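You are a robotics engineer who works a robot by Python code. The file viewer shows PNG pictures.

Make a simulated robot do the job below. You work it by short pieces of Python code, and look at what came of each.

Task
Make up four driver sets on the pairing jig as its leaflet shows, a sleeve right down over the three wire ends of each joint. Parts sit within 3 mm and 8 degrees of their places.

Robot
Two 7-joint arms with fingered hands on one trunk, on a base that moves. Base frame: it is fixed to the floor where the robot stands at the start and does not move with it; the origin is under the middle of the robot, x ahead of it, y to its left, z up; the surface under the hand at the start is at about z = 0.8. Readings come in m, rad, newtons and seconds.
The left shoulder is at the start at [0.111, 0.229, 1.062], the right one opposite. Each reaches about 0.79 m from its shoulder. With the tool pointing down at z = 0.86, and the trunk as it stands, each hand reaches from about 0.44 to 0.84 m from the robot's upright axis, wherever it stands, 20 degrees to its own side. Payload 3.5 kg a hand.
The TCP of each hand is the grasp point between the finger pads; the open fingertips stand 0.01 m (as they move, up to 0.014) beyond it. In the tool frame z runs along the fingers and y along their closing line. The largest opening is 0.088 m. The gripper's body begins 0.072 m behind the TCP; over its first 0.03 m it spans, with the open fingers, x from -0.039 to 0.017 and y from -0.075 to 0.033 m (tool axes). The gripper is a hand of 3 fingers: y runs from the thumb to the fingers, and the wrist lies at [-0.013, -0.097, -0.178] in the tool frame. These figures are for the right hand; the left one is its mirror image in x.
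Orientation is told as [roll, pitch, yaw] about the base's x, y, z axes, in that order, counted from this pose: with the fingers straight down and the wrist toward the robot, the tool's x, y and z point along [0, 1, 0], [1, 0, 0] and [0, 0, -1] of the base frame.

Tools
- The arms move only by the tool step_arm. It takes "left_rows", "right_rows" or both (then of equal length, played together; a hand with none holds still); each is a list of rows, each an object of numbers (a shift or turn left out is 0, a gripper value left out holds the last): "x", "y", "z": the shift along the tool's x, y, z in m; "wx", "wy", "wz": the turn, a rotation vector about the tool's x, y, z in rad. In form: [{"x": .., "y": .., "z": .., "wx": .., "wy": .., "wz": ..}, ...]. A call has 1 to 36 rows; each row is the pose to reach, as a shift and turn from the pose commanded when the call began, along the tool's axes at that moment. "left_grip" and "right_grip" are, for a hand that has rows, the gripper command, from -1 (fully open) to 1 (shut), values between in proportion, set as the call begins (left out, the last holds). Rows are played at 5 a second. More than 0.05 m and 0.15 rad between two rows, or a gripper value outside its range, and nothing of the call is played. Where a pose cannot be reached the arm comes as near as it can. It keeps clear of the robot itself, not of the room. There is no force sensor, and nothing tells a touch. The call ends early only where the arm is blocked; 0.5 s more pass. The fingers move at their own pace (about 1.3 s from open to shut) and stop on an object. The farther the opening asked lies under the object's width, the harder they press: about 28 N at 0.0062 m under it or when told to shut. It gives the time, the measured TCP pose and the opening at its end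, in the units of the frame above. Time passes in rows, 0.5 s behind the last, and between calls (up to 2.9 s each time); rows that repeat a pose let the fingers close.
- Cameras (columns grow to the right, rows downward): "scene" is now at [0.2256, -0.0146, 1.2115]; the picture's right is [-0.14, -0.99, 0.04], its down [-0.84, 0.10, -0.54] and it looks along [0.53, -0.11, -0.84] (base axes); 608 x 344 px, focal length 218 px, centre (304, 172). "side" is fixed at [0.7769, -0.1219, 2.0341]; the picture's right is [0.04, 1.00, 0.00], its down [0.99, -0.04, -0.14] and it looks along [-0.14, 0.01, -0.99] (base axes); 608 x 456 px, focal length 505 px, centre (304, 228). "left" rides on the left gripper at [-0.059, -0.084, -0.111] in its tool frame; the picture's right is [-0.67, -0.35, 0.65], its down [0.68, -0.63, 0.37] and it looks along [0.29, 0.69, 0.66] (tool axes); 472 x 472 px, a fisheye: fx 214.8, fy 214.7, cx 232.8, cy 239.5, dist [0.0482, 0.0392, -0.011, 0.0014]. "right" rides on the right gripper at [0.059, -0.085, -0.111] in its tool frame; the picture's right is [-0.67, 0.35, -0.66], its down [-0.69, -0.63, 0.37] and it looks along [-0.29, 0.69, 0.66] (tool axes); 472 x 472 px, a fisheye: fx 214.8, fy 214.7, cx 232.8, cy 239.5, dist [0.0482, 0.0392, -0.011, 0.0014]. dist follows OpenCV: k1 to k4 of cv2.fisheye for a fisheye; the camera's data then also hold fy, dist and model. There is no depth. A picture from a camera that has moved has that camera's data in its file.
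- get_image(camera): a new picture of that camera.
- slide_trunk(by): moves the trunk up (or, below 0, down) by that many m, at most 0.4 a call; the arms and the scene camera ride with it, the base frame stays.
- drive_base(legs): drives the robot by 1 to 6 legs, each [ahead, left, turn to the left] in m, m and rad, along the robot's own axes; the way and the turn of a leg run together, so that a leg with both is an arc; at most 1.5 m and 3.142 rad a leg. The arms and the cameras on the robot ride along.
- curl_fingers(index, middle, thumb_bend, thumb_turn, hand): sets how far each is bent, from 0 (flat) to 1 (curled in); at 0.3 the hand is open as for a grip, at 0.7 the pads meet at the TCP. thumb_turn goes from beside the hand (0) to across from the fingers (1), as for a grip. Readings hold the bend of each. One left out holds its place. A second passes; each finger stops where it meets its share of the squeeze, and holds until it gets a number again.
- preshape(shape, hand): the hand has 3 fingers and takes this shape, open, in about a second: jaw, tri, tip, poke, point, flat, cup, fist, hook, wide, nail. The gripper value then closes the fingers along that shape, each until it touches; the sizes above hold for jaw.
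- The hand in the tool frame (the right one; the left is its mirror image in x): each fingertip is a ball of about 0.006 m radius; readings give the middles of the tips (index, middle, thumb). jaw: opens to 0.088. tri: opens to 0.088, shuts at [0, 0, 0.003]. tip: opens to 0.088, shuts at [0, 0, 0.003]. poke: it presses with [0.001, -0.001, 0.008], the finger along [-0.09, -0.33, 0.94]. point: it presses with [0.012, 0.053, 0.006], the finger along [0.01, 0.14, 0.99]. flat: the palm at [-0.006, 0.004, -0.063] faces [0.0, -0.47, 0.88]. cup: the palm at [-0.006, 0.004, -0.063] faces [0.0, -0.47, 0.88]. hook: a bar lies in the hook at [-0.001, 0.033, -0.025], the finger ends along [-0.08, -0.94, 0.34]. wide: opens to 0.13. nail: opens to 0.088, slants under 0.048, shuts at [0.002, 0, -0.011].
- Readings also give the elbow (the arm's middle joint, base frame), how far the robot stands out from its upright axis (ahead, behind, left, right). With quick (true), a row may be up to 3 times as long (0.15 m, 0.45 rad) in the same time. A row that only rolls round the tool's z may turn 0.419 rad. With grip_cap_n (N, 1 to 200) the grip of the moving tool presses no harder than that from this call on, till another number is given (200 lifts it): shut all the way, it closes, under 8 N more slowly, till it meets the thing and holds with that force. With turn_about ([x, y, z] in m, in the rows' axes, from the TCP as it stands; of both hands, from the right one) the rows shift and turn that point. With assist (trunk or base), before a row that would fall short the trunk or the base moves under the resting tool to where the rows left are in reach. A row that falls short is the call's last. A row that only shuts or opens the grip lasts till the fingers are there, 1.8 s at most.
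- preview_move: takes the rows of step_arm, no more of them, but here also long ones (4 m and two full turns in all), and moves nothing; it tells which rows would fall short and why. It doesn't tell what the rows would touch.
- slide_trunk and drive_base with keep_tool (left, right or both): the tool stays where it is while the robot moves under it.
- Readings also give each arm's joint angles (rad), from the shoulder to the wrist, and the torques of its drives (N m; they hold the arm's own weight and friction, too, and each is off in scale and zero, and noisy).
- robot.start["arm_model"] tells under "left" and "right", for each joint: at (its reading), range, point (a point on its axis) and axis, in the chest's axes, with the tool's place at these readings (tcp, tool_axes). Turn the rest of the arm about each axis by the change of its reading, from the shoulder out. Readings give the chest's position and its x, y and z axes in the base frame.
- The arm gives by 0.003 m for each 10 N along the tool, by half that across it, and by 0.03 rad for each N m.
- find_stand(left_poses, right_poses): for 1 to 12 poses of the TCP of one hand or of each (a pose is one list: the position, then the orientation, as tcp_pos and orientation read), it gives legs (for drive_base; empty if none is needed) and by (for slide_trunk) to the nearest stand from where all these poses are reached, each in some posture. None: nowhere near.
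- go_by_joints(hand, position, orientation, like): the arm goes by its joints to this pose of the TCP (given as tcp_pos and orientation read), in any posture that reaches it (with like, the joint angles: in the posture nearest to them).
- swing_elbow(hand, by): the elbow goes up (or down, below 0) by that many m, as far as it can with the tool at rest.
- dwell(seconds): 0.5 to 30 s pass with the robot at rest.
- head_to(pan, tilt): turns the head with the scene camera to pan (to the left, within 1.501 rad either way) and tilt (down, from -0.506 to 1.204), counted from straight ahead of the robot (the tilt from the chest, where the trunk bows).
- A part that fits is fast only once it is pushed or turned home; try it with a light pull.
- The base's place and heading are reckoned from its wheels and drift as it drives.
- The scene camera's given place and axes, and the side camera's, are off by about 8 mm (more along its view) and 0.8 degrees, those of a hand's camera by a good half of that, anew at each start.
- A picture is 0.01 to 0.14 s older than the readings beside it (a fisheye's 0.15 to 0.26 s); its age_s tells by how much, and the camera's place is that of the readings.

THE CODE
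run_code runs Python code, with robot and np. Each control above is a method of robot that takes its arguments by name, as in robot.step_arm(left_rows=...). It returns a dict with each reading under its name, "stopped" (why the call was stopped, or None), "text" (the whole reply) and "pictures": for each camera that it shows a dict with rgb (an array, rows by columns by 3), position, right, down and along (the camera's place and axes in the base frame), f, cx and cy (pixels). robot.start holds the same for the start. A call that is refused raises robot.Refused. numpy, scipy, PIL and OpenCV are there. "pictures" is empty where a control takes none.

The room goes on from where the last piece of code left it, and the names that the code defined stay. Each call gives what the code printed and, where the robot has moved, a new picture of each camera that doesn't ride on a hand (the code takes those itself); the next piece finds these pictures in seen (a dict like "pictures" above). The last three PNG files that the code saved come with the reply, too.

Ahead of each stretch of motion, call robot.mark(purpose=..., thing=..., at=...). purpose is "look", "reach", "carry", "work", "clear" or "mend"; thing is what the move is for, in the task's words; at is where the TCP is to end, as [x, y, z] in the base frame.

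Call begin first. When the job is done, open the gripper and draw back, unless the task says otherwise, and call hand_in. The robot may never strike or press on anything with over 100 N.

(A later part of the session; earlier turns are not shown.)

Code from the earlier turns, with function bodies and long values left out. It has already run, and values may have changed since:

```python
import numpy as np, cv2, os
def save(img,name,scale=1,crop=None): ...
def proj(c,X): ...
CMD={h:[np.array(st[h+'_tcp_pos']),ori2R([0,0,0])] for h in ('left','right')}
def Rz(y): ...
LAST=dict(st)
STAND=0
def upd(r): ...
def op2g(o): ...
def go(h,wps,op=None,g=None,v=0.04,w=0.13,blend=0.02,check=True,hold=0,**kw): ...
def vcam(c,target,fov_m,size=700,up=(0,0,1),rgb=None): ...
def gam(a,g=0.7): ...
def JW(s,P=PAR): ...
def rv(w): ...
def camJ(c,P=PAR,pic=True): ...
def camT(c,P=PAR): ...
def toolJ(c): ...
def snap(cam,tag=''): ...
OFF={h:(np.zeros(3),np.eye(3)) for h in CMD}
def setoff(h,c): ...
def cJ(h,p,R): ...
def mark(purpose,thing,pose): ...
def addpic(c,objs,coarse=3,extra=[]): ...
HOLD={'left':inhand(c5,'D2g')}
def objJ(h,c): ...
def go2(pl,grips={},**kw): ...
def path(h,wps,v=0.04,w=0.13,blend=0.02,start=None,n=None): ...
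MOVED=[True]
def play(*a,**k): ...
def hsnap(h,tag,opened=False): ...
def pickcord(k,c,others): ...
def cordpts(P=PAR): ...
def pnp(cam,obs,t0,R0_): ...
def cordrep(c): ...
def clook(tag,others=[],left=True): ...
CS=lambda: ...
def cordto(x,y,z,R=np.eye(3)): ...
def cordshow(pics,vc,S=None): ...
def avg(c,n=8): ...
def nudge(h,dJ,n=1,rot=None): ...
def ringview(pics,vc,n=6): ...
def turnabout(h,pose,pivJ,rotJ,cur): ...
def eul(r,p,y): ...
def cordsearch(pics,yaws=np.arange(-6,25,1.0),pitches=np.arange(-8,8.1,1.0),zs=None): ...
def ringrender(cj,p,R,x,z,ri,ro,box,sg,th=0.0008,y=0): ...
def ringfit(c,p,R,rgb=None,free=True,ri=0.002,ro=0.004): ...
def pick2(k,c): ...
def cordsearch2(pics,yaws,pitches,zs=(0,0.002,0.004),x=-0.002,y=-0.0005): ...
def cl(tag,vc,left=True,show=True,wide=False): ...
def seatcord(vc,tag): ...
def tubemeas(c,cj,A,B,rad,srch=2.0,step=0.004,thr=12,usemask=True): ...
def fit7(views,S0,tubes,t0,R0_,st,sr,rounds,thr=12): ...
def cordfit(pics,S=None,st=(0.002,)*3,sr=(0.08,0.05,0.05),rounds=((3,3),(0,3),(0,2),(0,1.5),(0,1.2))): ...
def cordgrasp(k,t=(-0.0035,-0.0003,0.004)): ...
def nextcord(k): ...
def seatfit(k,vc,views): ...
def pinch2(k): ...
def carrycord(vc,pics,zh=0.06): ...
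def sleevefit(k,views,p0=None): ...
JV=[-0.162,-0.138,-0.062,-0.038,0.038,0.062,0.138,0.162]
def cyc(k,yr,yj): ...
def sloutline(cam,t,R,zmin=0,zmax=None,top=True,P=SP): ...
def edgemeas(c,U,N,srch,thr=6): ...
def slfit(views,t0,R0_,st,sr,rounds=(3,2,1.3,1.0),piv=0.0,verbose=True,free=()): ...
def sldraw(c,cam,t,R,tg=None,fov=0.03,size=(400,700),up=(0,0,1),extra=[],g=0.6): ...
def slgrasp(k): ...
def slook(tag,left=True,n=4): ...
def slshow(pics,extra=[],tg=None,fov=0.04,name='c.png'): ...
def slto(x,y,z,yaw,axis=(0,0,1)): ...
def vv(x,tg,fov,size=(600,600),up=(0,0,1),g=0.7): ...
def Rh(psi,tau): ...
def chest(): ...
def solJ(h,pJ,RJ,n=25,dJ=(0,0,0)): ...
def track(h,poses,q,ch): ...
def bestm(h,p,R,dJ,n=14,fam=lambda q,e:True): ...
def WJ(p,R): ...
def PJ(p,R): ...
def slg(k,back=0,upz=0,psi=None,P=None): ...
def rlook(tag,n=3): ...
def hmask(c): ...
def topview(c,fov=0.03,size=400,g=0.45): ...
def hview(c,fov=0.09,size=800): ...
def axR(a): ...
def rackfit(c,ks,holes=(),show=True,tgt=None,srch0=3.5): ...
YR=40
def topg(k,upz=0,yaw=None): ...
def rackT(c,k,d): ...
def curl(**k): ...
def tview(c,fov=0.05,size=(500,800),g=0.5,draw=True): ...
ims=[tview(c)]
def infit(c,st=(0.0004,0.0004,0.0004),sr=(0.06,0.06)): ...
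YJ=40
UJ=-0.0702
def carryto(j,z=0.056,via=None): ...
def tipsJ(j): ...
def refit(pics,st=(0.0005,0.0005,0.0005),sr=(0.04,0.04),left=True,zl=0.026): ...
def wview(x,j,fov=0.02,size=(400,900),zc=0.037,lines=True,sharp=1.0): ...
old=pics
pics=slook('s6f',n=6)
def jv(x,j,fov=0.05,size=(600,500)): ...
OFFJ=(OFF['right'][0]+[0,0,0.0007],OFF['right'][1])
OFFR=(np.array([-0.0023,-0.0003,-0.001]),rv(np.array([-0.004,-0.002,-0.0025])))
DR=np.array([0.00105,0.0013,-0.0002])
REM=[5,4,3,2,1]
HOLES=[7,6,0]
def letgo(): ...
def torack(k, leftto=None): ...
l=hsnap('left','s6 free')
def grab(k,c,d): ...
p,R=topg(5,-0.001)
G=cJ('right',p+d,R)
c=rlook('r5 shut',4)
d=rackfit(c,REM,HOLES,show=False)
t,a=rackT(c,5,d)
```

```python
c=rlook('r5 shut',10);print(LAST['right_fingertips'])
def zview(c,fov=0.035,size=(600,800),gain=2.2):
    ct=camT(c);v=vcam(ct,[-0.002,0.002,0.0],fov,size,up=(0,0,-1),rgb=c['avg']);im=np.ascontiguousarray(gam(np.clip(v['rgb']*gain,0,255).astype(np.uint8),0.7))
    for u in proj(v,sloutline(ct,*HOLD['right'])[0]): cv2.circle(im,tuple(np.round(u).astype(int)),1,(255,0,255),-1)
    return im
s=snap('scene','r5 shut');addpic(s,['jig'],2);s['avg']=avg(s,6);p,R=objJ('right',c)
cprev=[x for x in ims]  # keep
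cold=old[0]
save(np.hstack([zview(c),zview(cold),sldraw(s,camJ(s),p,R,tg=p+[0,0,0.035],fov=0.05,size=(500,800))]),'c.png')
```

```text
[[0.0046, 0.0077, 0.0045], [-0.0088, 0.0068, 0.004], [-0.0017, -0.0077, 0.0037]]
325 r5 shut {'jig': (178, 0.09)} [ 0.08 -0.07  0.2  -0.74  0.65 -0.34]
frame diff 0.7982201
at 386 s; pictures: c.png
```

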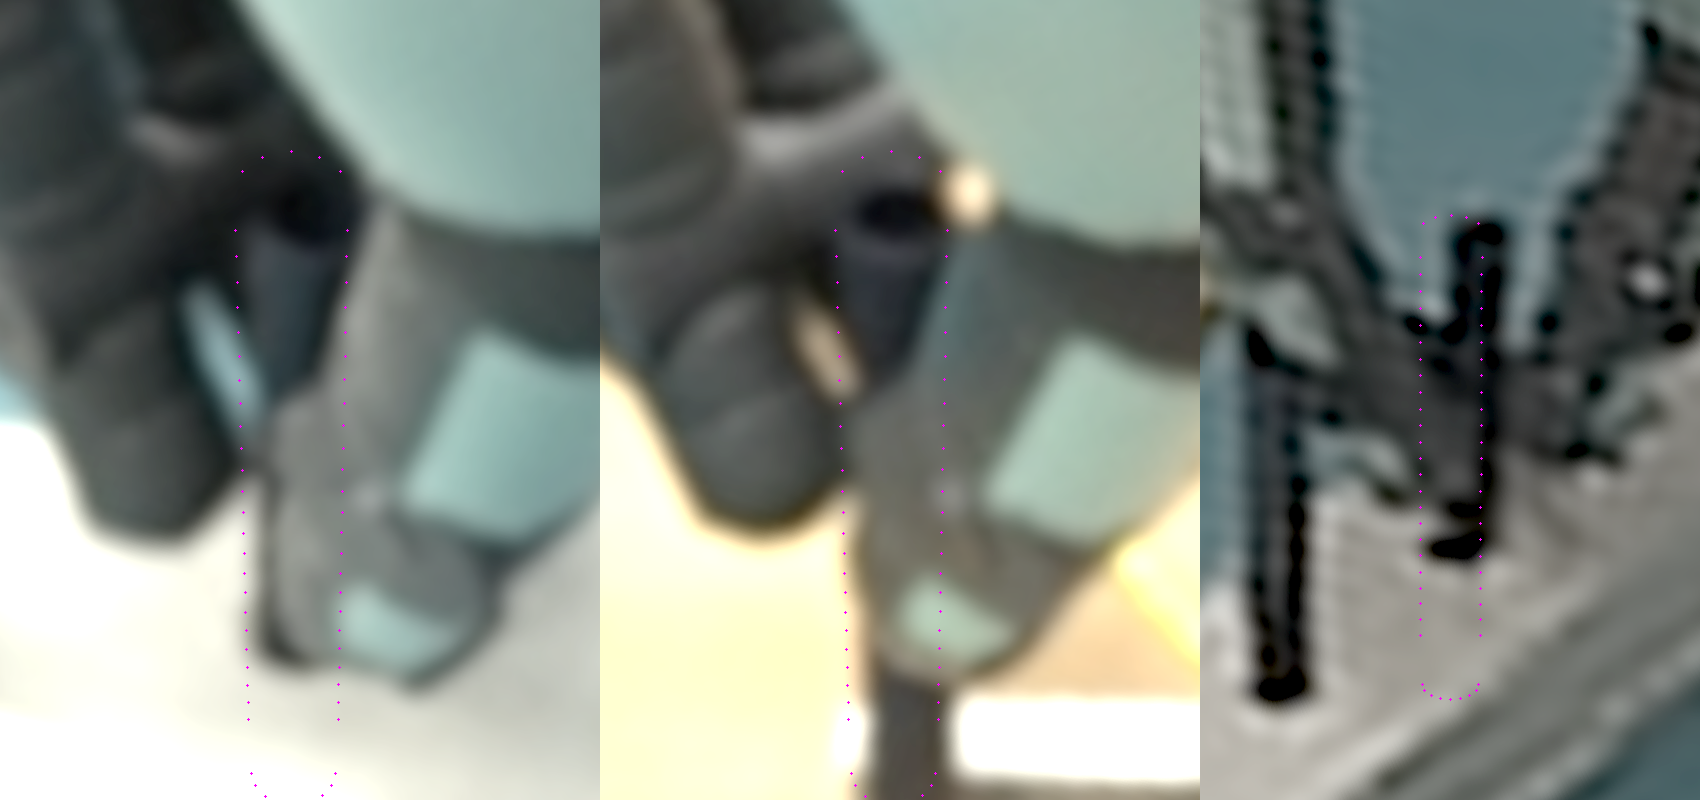

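```python
mark('carry','sleeve to joint 2',cJ('right',(-0.07,0.138,0.1),Rz(np.radians(YR))))
ims=[zview(c,size=(500,900))]
go('right',[nudge('right',(0,0,0.014))],v=0.008)
c=rlook('r5 13',6);print(LAST['t'],LAST['right_fingertips'],LAST['right_bend'],LAST['right_opening']);ims.append(zview(c,size=(500,900)))
upd(robot.dwell(seconds=1.0));c=rlook('r5 13',6);print(LAST['t'],LAST['right_fingertips'],LAST['right_bend'],LAST['right_opening']);ims.append(zview(c,size=(500,900)))
save(np.hstack(ims),'c.png')
```

```text
right t 386.7 tcp [ 0.5665 -0.6251  0.8549] ori [-0.001  0.     0.914] err mm [ 1.  -0.2  0.1] rot mrad [ 2. -3.  1.] open 0.0015
387.2 [[0.0046, 0.0077, 0.0045], [-0.0088, 0.0068, 0.004], [-0.0017, -0.0077, 0.0037]] [0.67, 0.68, 0.7, 1.0] 0.0015
388.2 [[0.0046, 0.0077, 0.0045], [-0.0088, 0.0068, 0.004], [-0.0017, -0.0077, 0.0037]] [0.67, 0.68, 0.7, 1.0] 0.0015
at 388 s; pictures: scene, side, c.png
```

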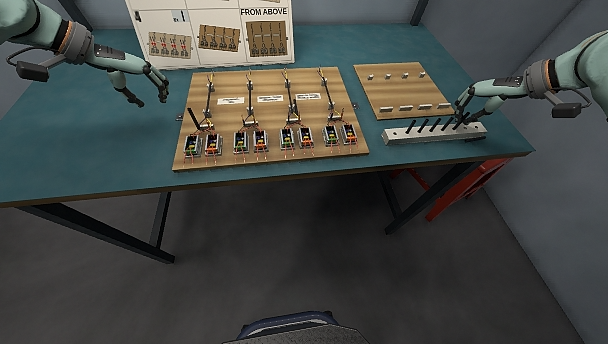

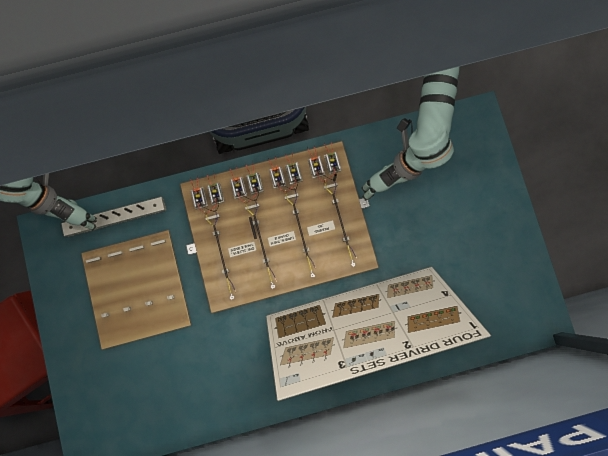

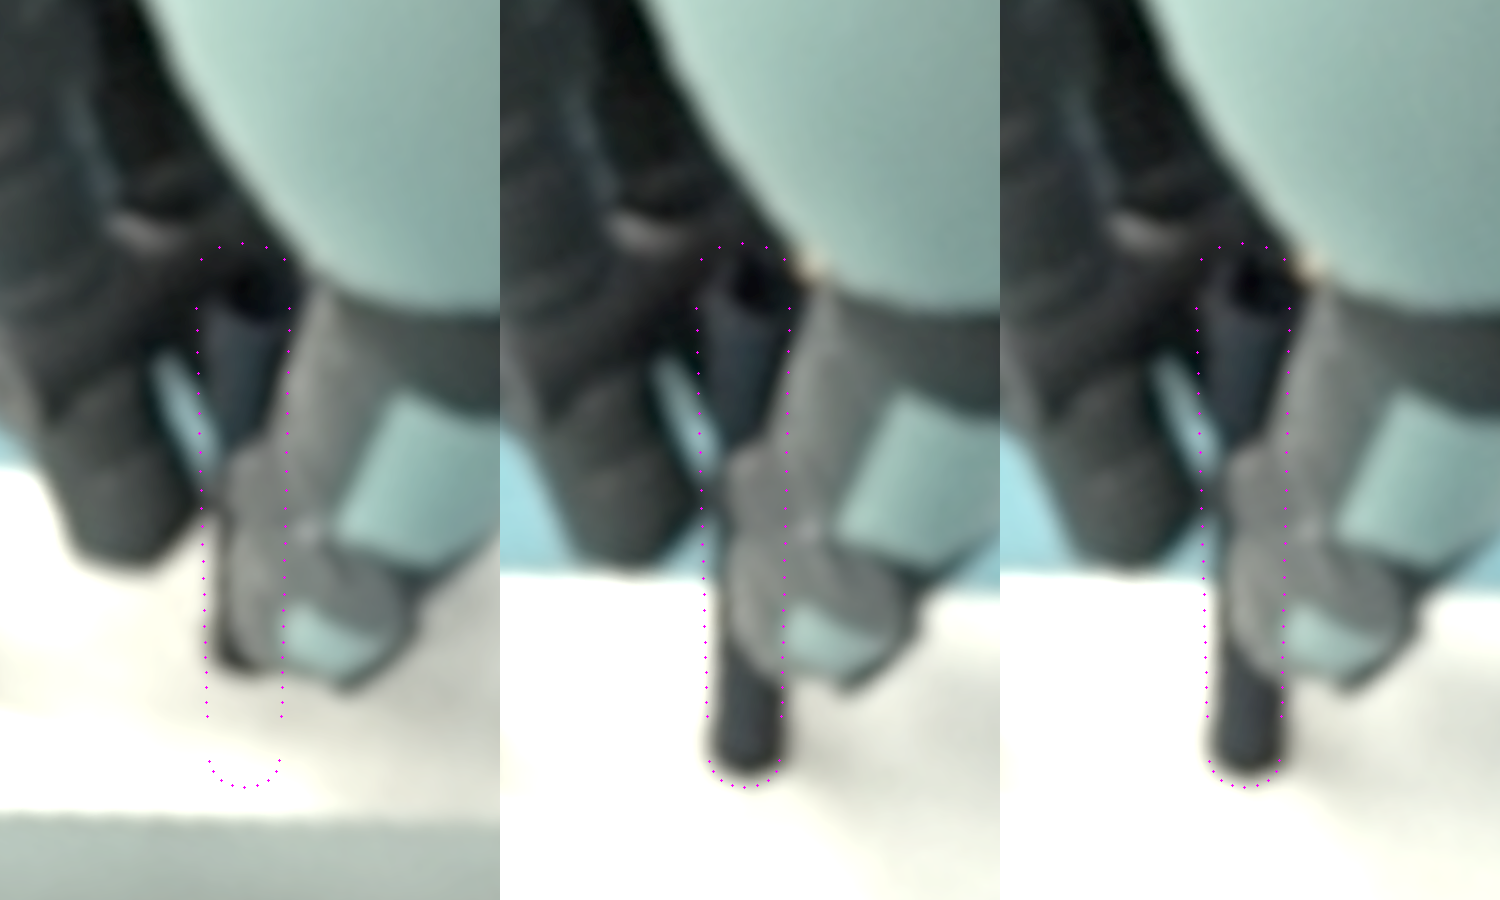

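```python
go('right',[nudge('right',(0,0,0.018))],v=0.009)
c=rlook('r5 up',5);print(LAST['t'],LAST['right_fingertips'],LAST['right_bend'],LAST['right_opening'])
HOLD['right']=(np.array([-0.002,0.002,0.039]),axR([0,0,-1]))
def infit(c,st=(0.0004,0.0004,0.0004),sr=(0.06,0.06)):
    c['dark']=115;c.pop('_valid',None);t,R=HOLD['right'];pv=t[2]-0.0035
    t,R=slfit([(c,camT(c),dict(zmax=0.0105))],t,R,st,sr,piv=pv,rounds=(4,2.5,1.5,1.0));HOLD['right']=(t,R);print('mouth in tool',np.round(t*1000,2),'axis',np.round(R[:,2],3))
infit(c)
s=snap('scene','r5 up');addpic(s,['jig'],2);s['avg']=avg(s,4);p,R=objJ('right',c)
save(np.hstack([zview(c,size=(500,900),gain=1.3),sldraw(s,camJ(s),p,R,tg=p+[0,0,0.025],fov=0.05,size=(500,900))]),'c.png')
```

```text
right t 389.2 tcp [ 0.5676 -0.6259  0.8736] ori [-0.001  0.     0.914] err mm [ 2.1 -1.   0.8] rot mrad [ 2. -3.  1.] open 0.0015
389.7 [[0.0046, 0.0077, 0.0045], [-0.0088, 0.0068, 0.004], [-0.0017, -0.0077, 0.0037]] [0.67, 0.68, 0.7, 1.0] 0.0015
slfit n [[6, 9, 0]] med 0.1 dx [ -0.    0.1  -0.1  37.  -49.1] bias [0.01] sig mouth [0.27 0.33 0.41] {}
mouth in tool [-0.3   0.56 38.98] axis [-0.049  0.037 -0.998]
329 r5 up {'jig': (178, 0.09)} [ 0.1  -0.04  0.21 -0.69  0.69 -0.4 ]
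frame diff 0.7957689
at 390 s; pictures: scene, side, c.png
```

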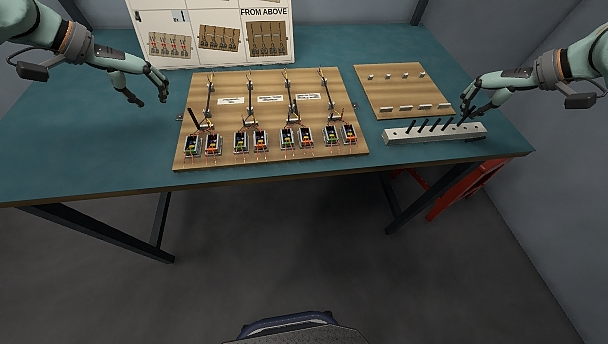

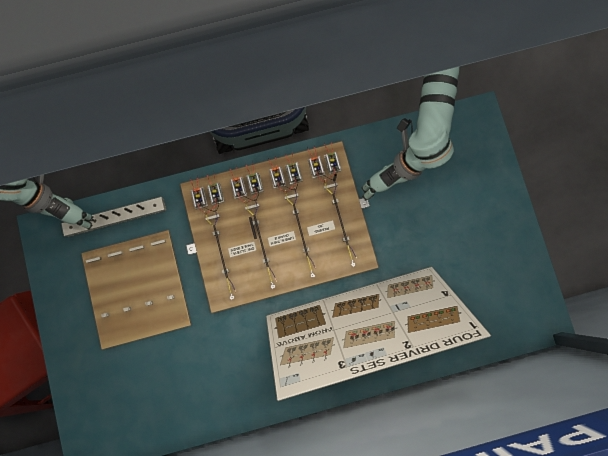

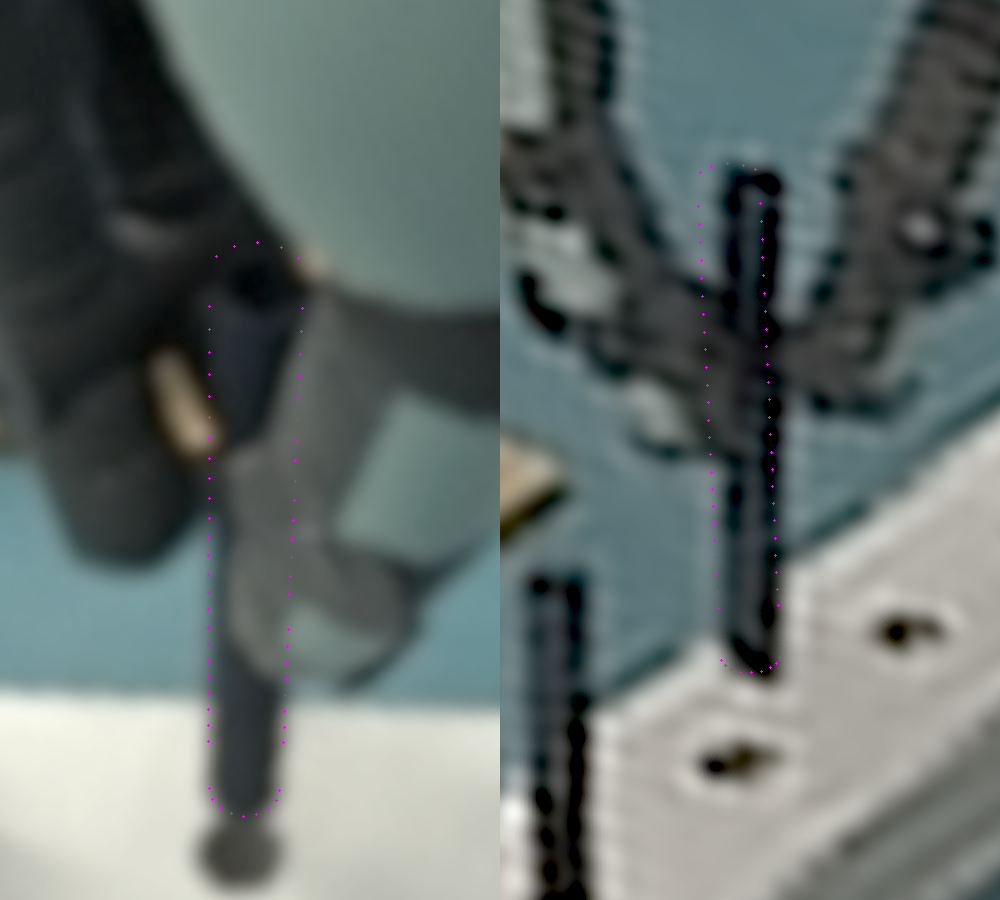

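```python
HOLD['right']=(np.array([-0.001,0.0017,0.0403]),axR([-0.02,0.0,-1]))
def carryto(j,z=0.054):
    Rj,tj=JW(STAND);m=Rj.T@(CMD['right'][0]-OFF['right'][0]-tj)
    W=[slto(m[0]+0.008,m[1]+0.003,0.064,YR)];OFF['right']=OFFJ;E=slto(UJ,JV[j]+0.0003,z,YJ)
    W+=[slto(-0.095,(m[1]+JV[j])/2,0.07,YJ),slto(UJ-0.008,JV[j]-0.02,0.066,YJ),slto(UJ,JV[j],z+0.005,YJ),E]
    mark('carry','sleeve to joint %d'%(8-j),E);pr=path('right',W,v=0.035,blend=0.012);pr=pr[:-1]+[slto(UJ,JV[j]+0.0003,z+0.003,YJ),E]
    print([tuple(np.round(Rj.T@(p+R@HOLD['right'][0]-tj)*1000).astype(int).tolist()) for p,R in pr]);return go2({'right':pr})
r=carryto(6)
def refit(pics,st=(0.0005,0.0005,0.0005),sr=(0.04,0.04),left=True,zl=0.024,zr=0.0105,zl0=0,rounds=(3,2,1.3,1.0)):
    c,s,l=pics;c['dark']=115;l['dark']=115;c.pop('_valid',None);c.pop('_G',None);l.pop('_G',None);p,R=objJ('right',c)
    vs=[(c,camJ(c),dict(zmax=zr))]+([(l,camJ(l),dict(zmax=zl,zmin=zl0))] if left else [])
    t,Rr=slfit(vs,p,R,st,sr,piv=HOLD['right'][0][2]-0.0035,rounds=rounds);tp,tR=toolJ(c);HOLD['right']=(tR.T@(t-tp),tR.T@Rr)
    print('mouth J',np.round(t*1000,2),'axis',np.round(Rr[:,2],3),'in tool',np.round(HOLD['right'][0]*1000,2));return t,Rr
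pics=slook('s5a',n=6);t,Rr=refit(pics,st=(0.0008,0.0008,0.001))
def jshow(j,zc=0.042): save(np.hstack([wview(pics[0],j,zc=zc),wview(pics[2],j,zc=zc),tview(pics[0],size=(500,900))]),'c.png')
jshow(6)
```

```text
[(-125, -427, 39), (-120, -412, 61), (-117, -377, 62), (-114, -343, 63), (-111, -308, 64), (-107, -273, 64), (-104, -238, 65), (-101, -204, 66), (-98, -169, 67), (-95, -134, 68), (-93, -99, 67), (-90, -64, 67), (-88, -29, 66), (-86, 6, 66), (-84, 40, 65), (-82, 75, 65), (-79, 110, 64), (-73, 134, 58), (-71, 139, 55), (-71, 139, 52)]
right t 394.7 tcp [ 0.4973 -0.0591  0.9035] ori [-0.02  -0.003  0.914] err mm [-0.2 -1.6  1.1] rot mrad [6. 1. 2.] open 0.0015
330 s5a {'jig': (169, 0.12)} [ 0.11 -0.59 -0.44 -0.66 -0.03 -0.06]
offset mm [-0.4  1.7 -1.9] mrad [-4.8 -2.8 -2.5]
331 s5a {'jig': (130, 0.1)} [ 0.26  0.04  0.22 -0.66  0.86 -0.66]
332 s5a {'jig': (140, 0.1)} [-0.35 -0.52  0.13  0.42  0.29  0.4 ]
[[0.0046, 0.0077, 0.0045], [-0.0088, 0.0068, 0.004], [-0.0017, -0.0077, 0.0037]] 0.0015 [-73.4 138.1  94.1]
slfit n [[6, 9, 0], [19, 9, 0]] med 0.12 dx [ -0.2  -0.    0.4 -58.9   8.3] bias [0.02 0.1 ] sig mouth [0.16 0.14 0.23] {}
mouth J [-72.92 136.88  54.24] axis [0.05  0.03  0.998] in tool [-0.48 -0.51 39.85]
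at 395 s; pictures: scene, side, c.png
```

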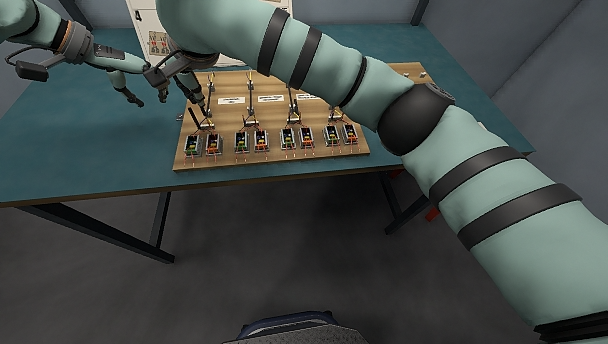

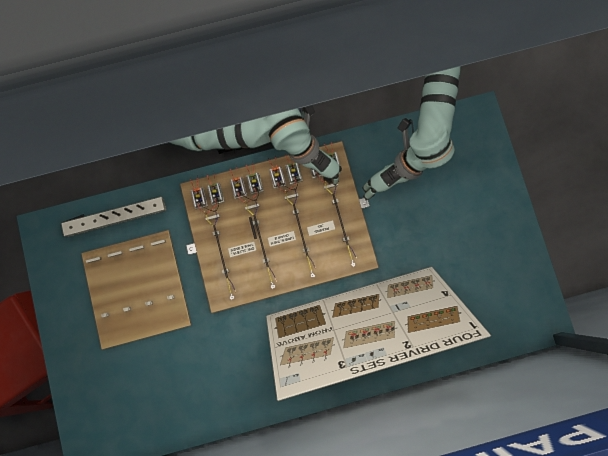

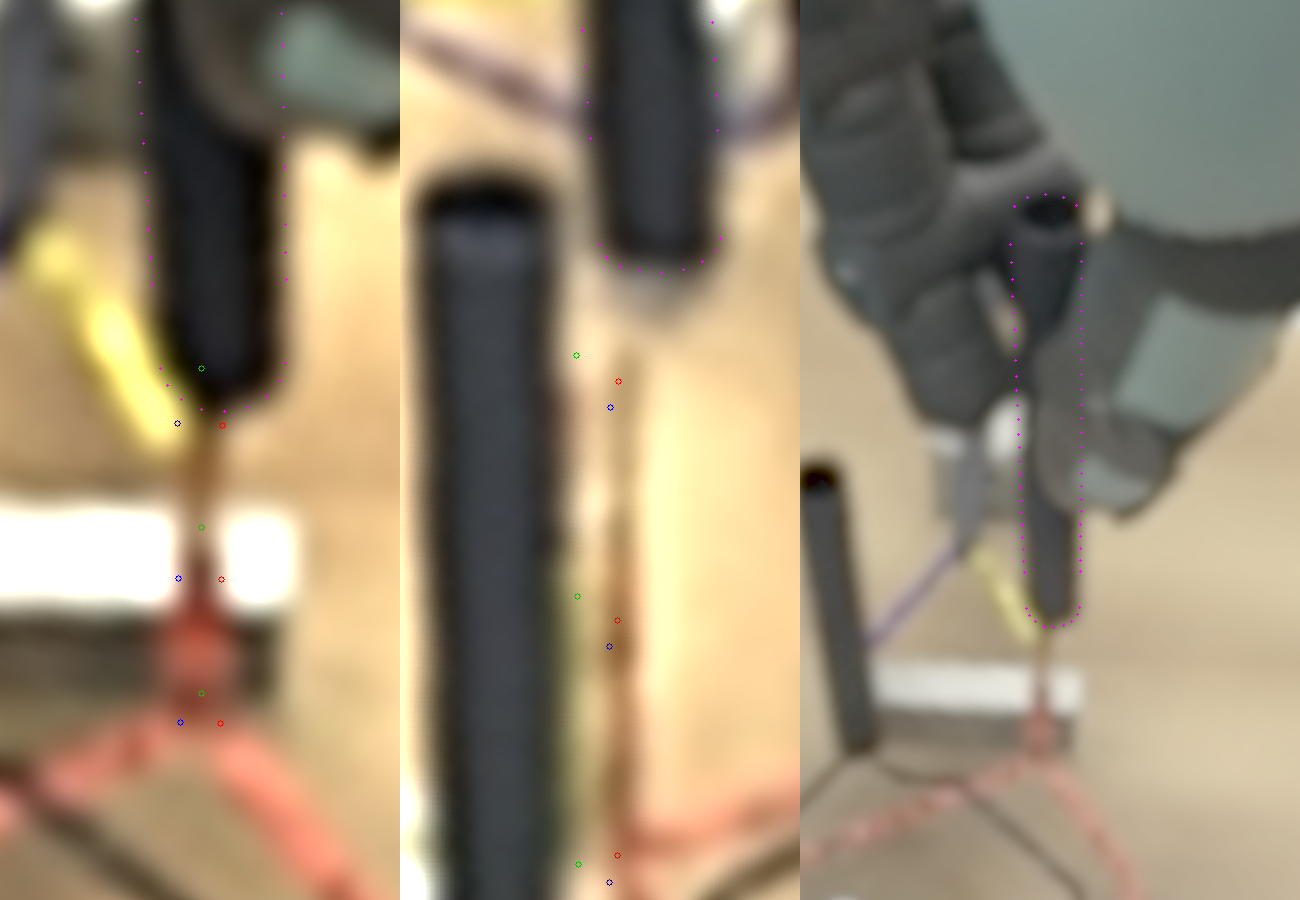

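```python
l=pics[2];l['avg']=avg(l,12)
def pv(x,j,fov=0.018,size=(450,1000),zc=0.031,k=2.2):
    v=vcam(camJ(x),np.array([-0.0702,JV[j],zc]),fov,size,up=(0,0,1),rgb=x['avg']);im=v['rgb'].astype(np.float32);m=np.median(im.reshape(-1,3),0)
    im=np.ascontiguousarray(np.clip((im-m)*k+170,0,255).astype(np.uint8))
    for kk,tp in enumerate(tipsJ(j)):
        for z in (0.046,0.035,0.0145): cv2.circle(im,tuple(np.round(proj(v,np.array([tp[0],tp[1],z]))).astype(int)),3,[(255,0,0),(0,0,255),(0,200,0)][kk],1)
    return im
allp=[x for x in globals().get('PICS',[]) ] if 'PICS' in globals() else None
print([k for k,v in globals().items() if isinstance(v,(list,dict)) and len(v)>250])
save(np.hstack([pv(old[2],6),pv(l,6),pv(old[0],6),pv(pics[0],6)]),'c.png')
```

```text
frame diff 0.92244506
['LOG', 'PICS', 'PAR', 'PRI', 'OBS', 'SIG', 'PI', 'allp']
at 395 s; pictures: c.png
```

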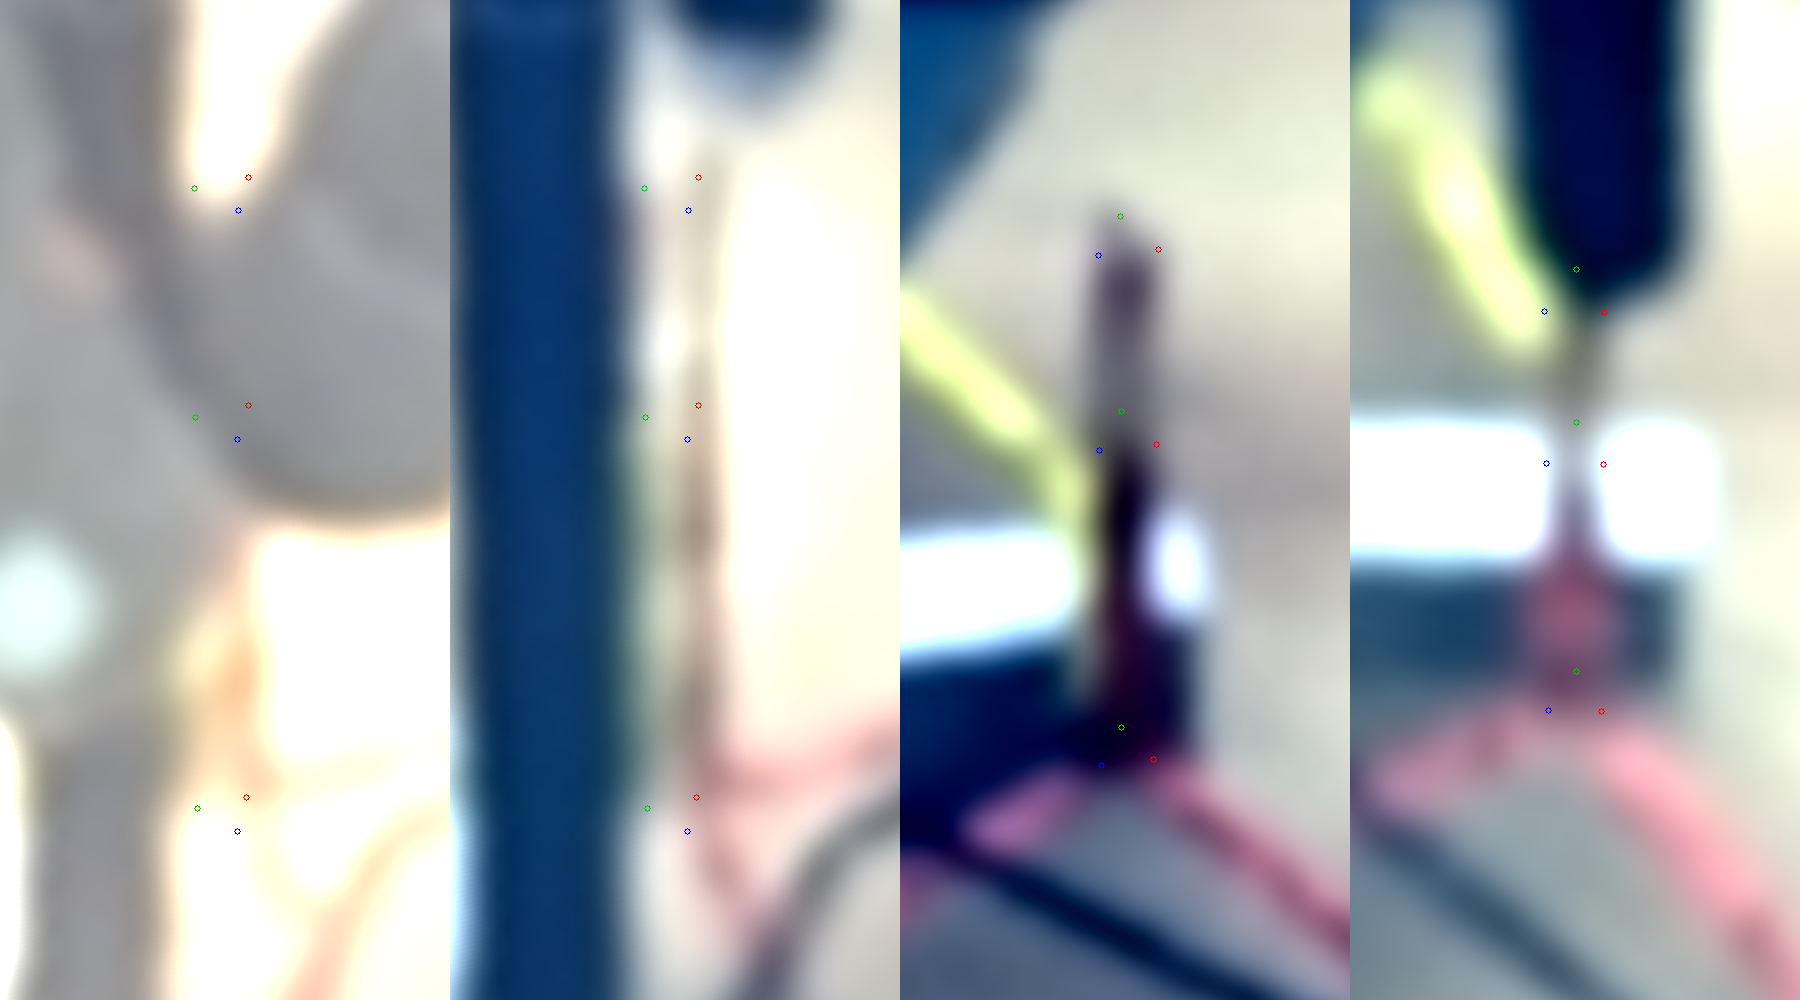

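```python
def down1(u,v,z=0.0485):
    E=slto(u,v,z,YJ);play({'right':path('right',[slto(u,v,z+0.003,YJ)],n=2)+[slto(u,v,z+0.0012,YJ),E]})
down1(-0.0704,0.1380)
pics=slook('s5b',n=6);t,Rr=refit(pics,zl=0.026,zl0=0.0);jshow(6)
```

```text
right t 397.1 tcp [ 0.4983 -0.059   0.8979] ori [-0.033 -0.06   0.916] err mm [ 0.3 -1.5  1.3] rot mrad [ 3. -2.  2.] open 0.0015
333 s5b {'jig': (170, 0.11)} [-0.24 -0.76 -0.12 -0.71 -0.22  0.38]
offset mm [-0.1  1.5 -2. ] mrad [-3.1  1.  -2.3]
334 s5b {'jig': (109, 0.1)} [ 0.32  0.    0.09 -0.29  0.92 -0.59]
335 s5b {'jig': (142, 0.11)} [-0.3  -0.52  0.14  0.46  0.4   0.56]
[[0.0046, 0.0077, 0.0045], [-0.0088, 0.0068, 0.004], [-0.0017, -0.0077, 0.0037]] 0.0015 [-73.  138.3  88.4]
slfit n [[6, 9, 0], [17, 6, 0]] med 0.1 dx [-0.1  0.2  0.2 -6.4 -3.8] bias [-0.02  0.09] sig mouth [0.18 0.13 0.23] {}
mouth J [-70.46 138.09  48.88] axis [-0.001  0.01   1.   ] in tool [-0.57 -0.57 39.64]
at 398 s; pictures: scene, side, c.png
```

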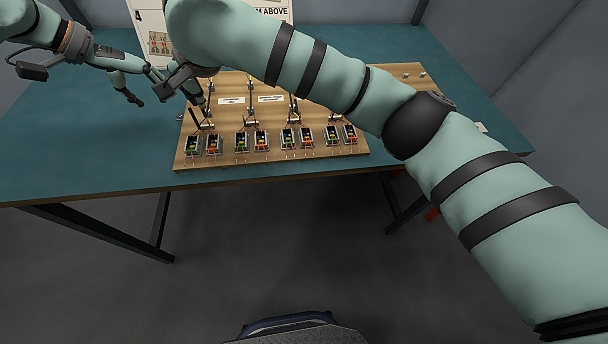

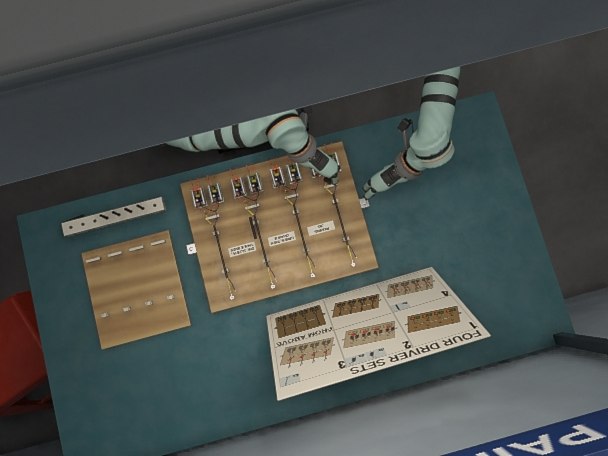

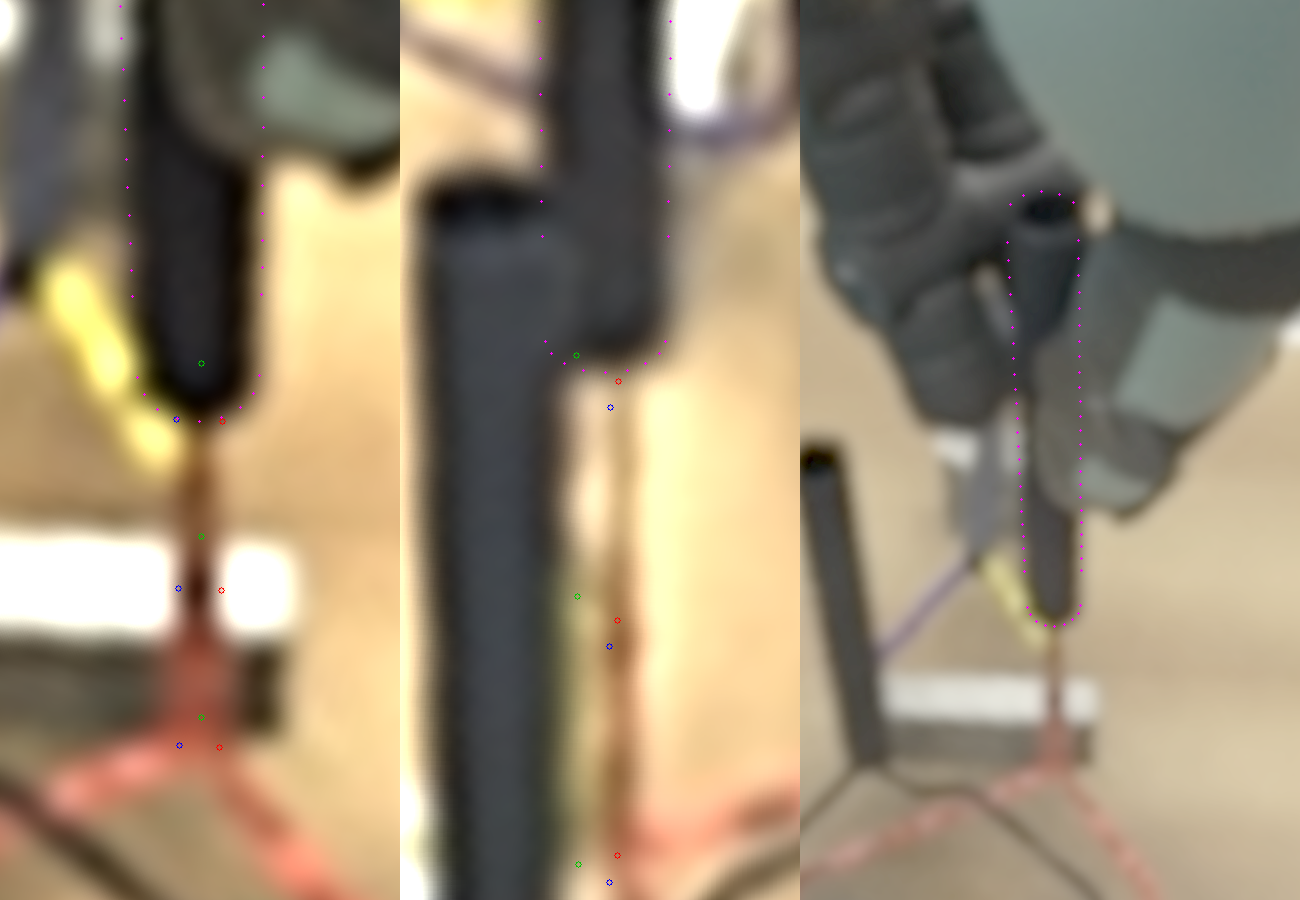

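```python
mark('work','sleeve down over the three wire ends',slto(-0.0702,0.138,0.0155,YJ))
def thread(dx=(0,0),dz=0.007):
    dx=np.r_[dx,0];play({'right':[nudge('right',dx+[0,0,-z]) for z in (0.0008,0.002,0.0045,dz)]})
thread()
pics=slook('s5c',n=5);t,Rr=refit(pics,zl=0.026,zl0=0.012);jshow(6,0.04)
```

```text
right t 398.8 tcp [ 0.4982 -0.0565  0.8918] ori [-0.031 -0.06   0.915] err mm [0.2 1.  2.2] rot mrad [ 4. -0.  1.] open 0.0015
336 s5c {'jig': (169, 0.11)} [ 0.15 -1.28 -0.86 -0.34  0.17  0.02]
offset mm [-0.6  0.7 -1.6] mrad [-3.8  1.3 -2.8]
337 s5c {'jig': (104, 0.11)} [ 0.27  0.05  0.23 -0.58  0.98 -0.7 ]
338 s5c {'jig': (142, 0.11)} [-0.36 -0.55  0.25  0.92  0.38  0.57]
[[0.0046, 0.0077, 0.0045], [-0.0088, 0.0068, 0.004], [-0.0017, -0.0077, 0.0037]] 0.0015 [-72.4 139.   81. ]
slfit n [[6, 9, 0], [10, 0, 0]] med 0.1 dx [ 0.1  0.  -0.  -8.4 12.2] bias [-0.04  0.05] sig mouth [0.32 0.13 0.39] {}
mouth J [-70.24 138.89  41.45] axis [0.013 0.005 1.   ] in tool [-0.24 -0.84 39.63]
at 399 s; pictures: scene, side, c.png
```

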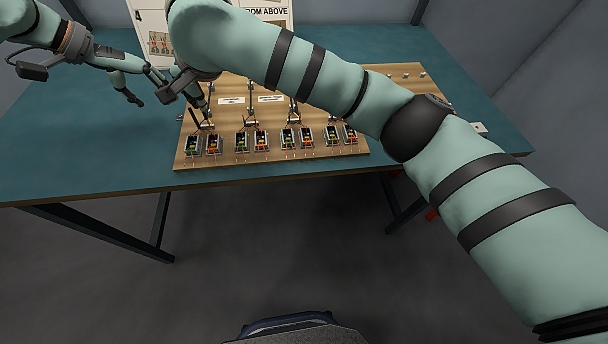

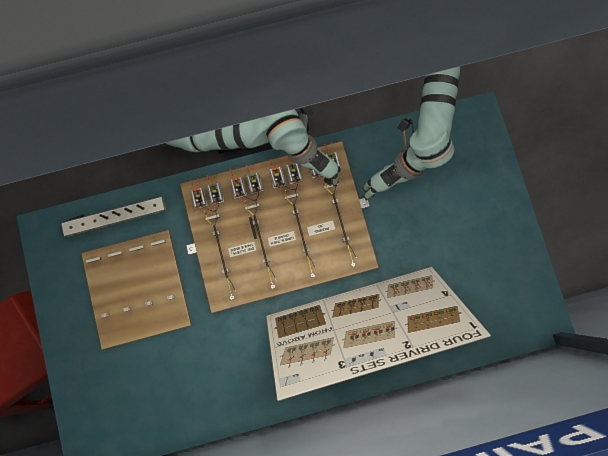

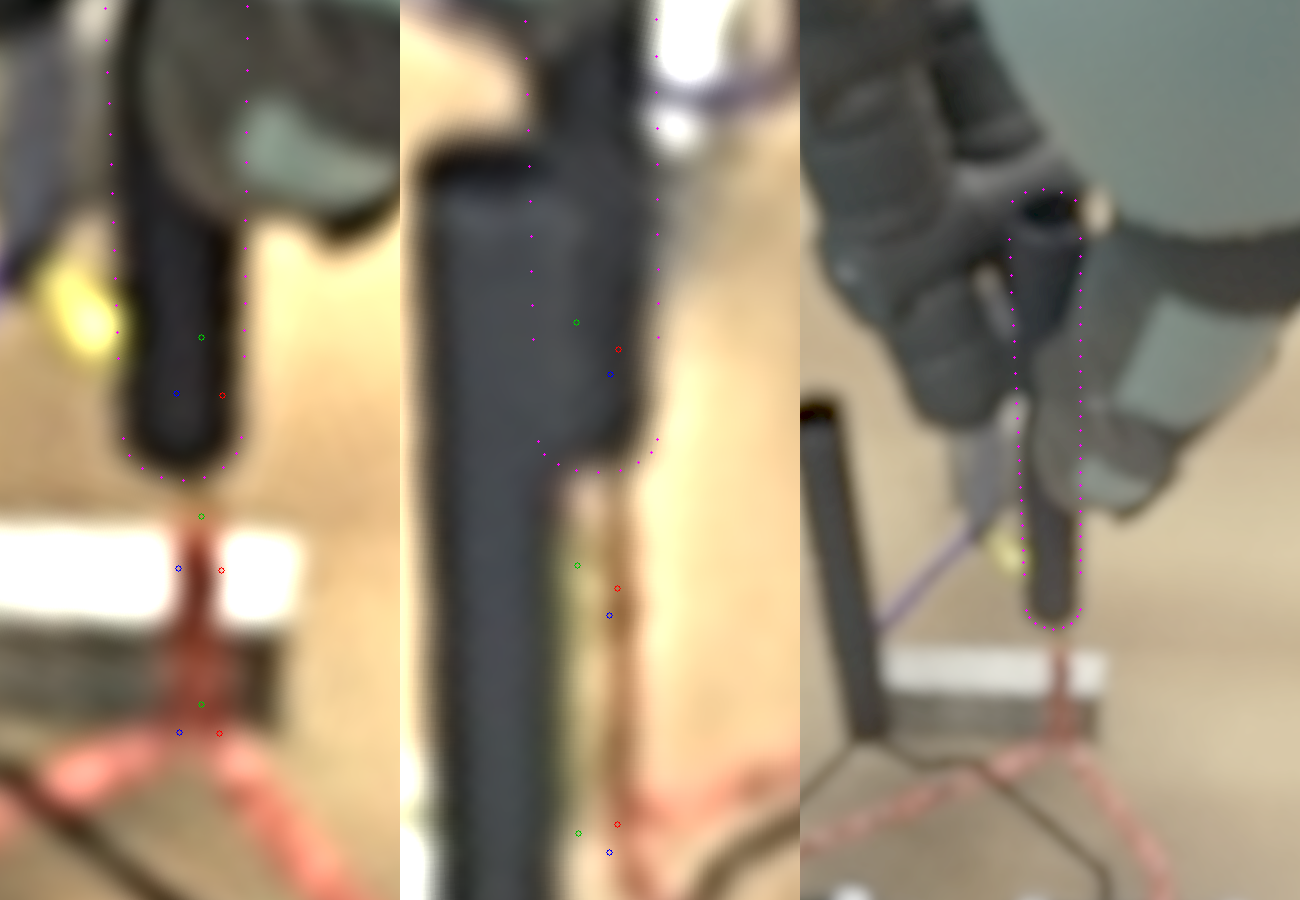

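```python
def descend(dz,dyaw=0,dx=(0,0),steps=None):
    tp,tR=toolJ(pics[0]);piv=tp+tR@(HOLD['right'][0]+HOLD['right'][1][:,2]*0.02);ps=[]
    n=int(np.ceil(dz/0.0032))+1;fr=np.minimum(1,np.cumsum([0.6]+[1]*(n-2)+[0.45])/(n-2+1.05))
    for f in fr:
        g=min(1,f*1.6);P=nudge('right',np.r_[np.array(dx)*g,-dz*f]);ps.append(turnabout('right',P,piv,[0,0,np.radians(dyaw)*g],tp))
    return go2({'right':ps})
descend(0.0145,dyaw=-7)
pics=slook('s5d',n=5);t,Rr=refit(pics,left=False,st=(0.0002,0.0002,0.0005),sr=(0.015,0.015));jshow(6,0.03)
save(vv(pics[2],(-0.07,0.15,0.06),0.08,size=(700,700))['im'],'b.png')
```

```text
right t 400.7 tcp [ 0.4994 -0.0567  0.8772] ori [-0.032 -0.052  0.794] err mm [1.4 0.5 2.1] rot mrad [-2.  4.  2.] open 0.0015
339 s5d {'jig': (164, 0.14)} [-0.5  -1.03 -1.1  -1.52  1.35 -0.37]
offset mm [-1.1  0.3 -1.9] mrad [ 1.3 -3.3 -5.7]
340 s5d {'jig': (88, 0.1)} [ 0.22  0.04  0.07 -0.35  0.52 -0.64]
341 s5d {'jig': (142, 0.12)} [-0.34 -0.54  0.21  1.05  0.08 -0.06]
[[0.0046, 0.0077, 0.0045], [-0.0088, 0.0068, 0.004], [-0.0017, -0.0077, 0.0037]] 0.0015 [-71.7 139.6  66.8]
slfit n [[6, 9, 0]] med 0.14 dx [ 0.   0.   0.1  3.9 -2.9] bias [-0.02] sig mouth [0.37 0.12 0.43] {}
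mouth J [-69.64 139.02  27.35] axis [0.015 0.007 1.   ] in tool [-0.38 -0.69 39.54]
at 401 s; pictures: scene, side, c.png, b.png
```

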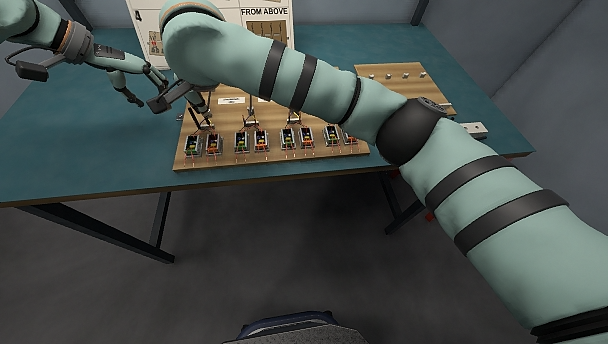

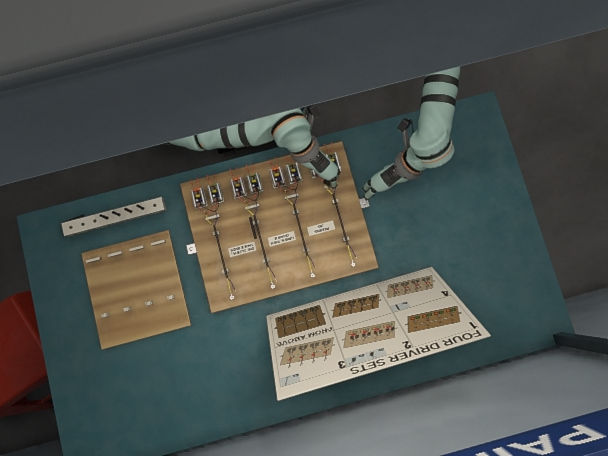

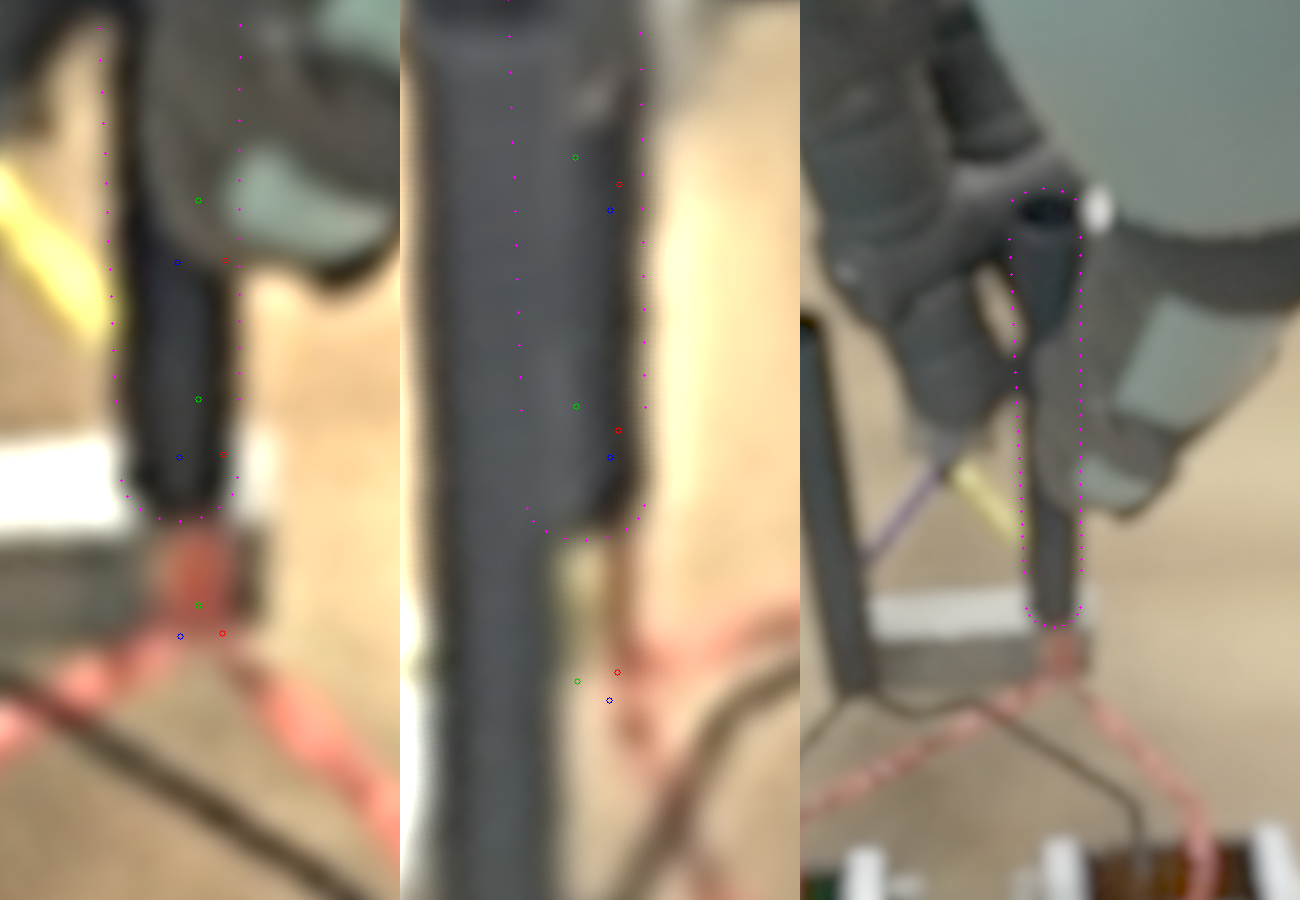

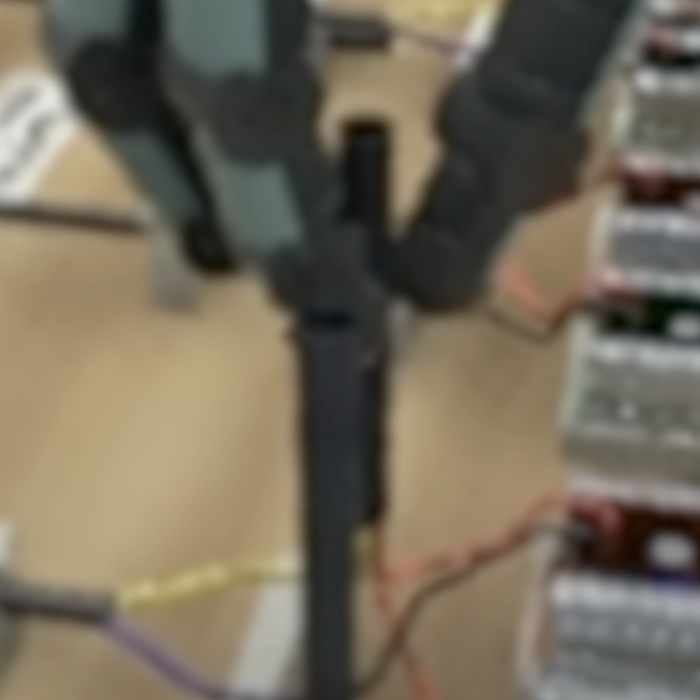

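```python
descend(0.0125,dx=(-0.0004,-0.0007))
pics=slook('s5e',n=5);t,Rr=refit(pics,left=False,st=(0.0002,0.0002,0.0007),sr=(0.015,0.015));jshow(6,0.025)
```

```text
right t 402.5 tcp [ 0.4986 -0.0578  0.8651] ori [-0.033 -0.056  0.797] err mm [0.8 0.1 2.5] rot mrad [-0.  1.  5.] open 0.0015
342 s5e {'jig': (165, 0.12)} [-0.22 -0.78 -0.53 -1.19  1.64 -0.27]
offset mm [-0.8  0.9 -1.6] mrad [ 0.6 -2.7 -5.5]
343 s5e {'jig': (88, 0.09)} [ 0.09 -0.01  0.12 -0.39  0.47 -0.52]
344 s5e {'jig': (140, 0.09)} [-0.21 -0.44  0.25  0.72  0.27 -0.03]
[[0.0046, 0.0077, 0.0045], [-0.0088, 0.0068, 0.004], [-0.0005, -0.0075, 0.0031]] 0.0015 [-72.7 138.3  54. ]
slfit n [[6, 9, 0]] med 0.08 dx [ 0.   0.   0.3  4.8 -1.9] bias [0.09] sig mouth [0.41 0.12 0.53] {}
mouth J [-70.32 137.8   14.81] axis [0.009 0.006 1.   ] in tool [-0.47 -0.47 39.28]
at 403 s; pictures: scene, side, c.png
```

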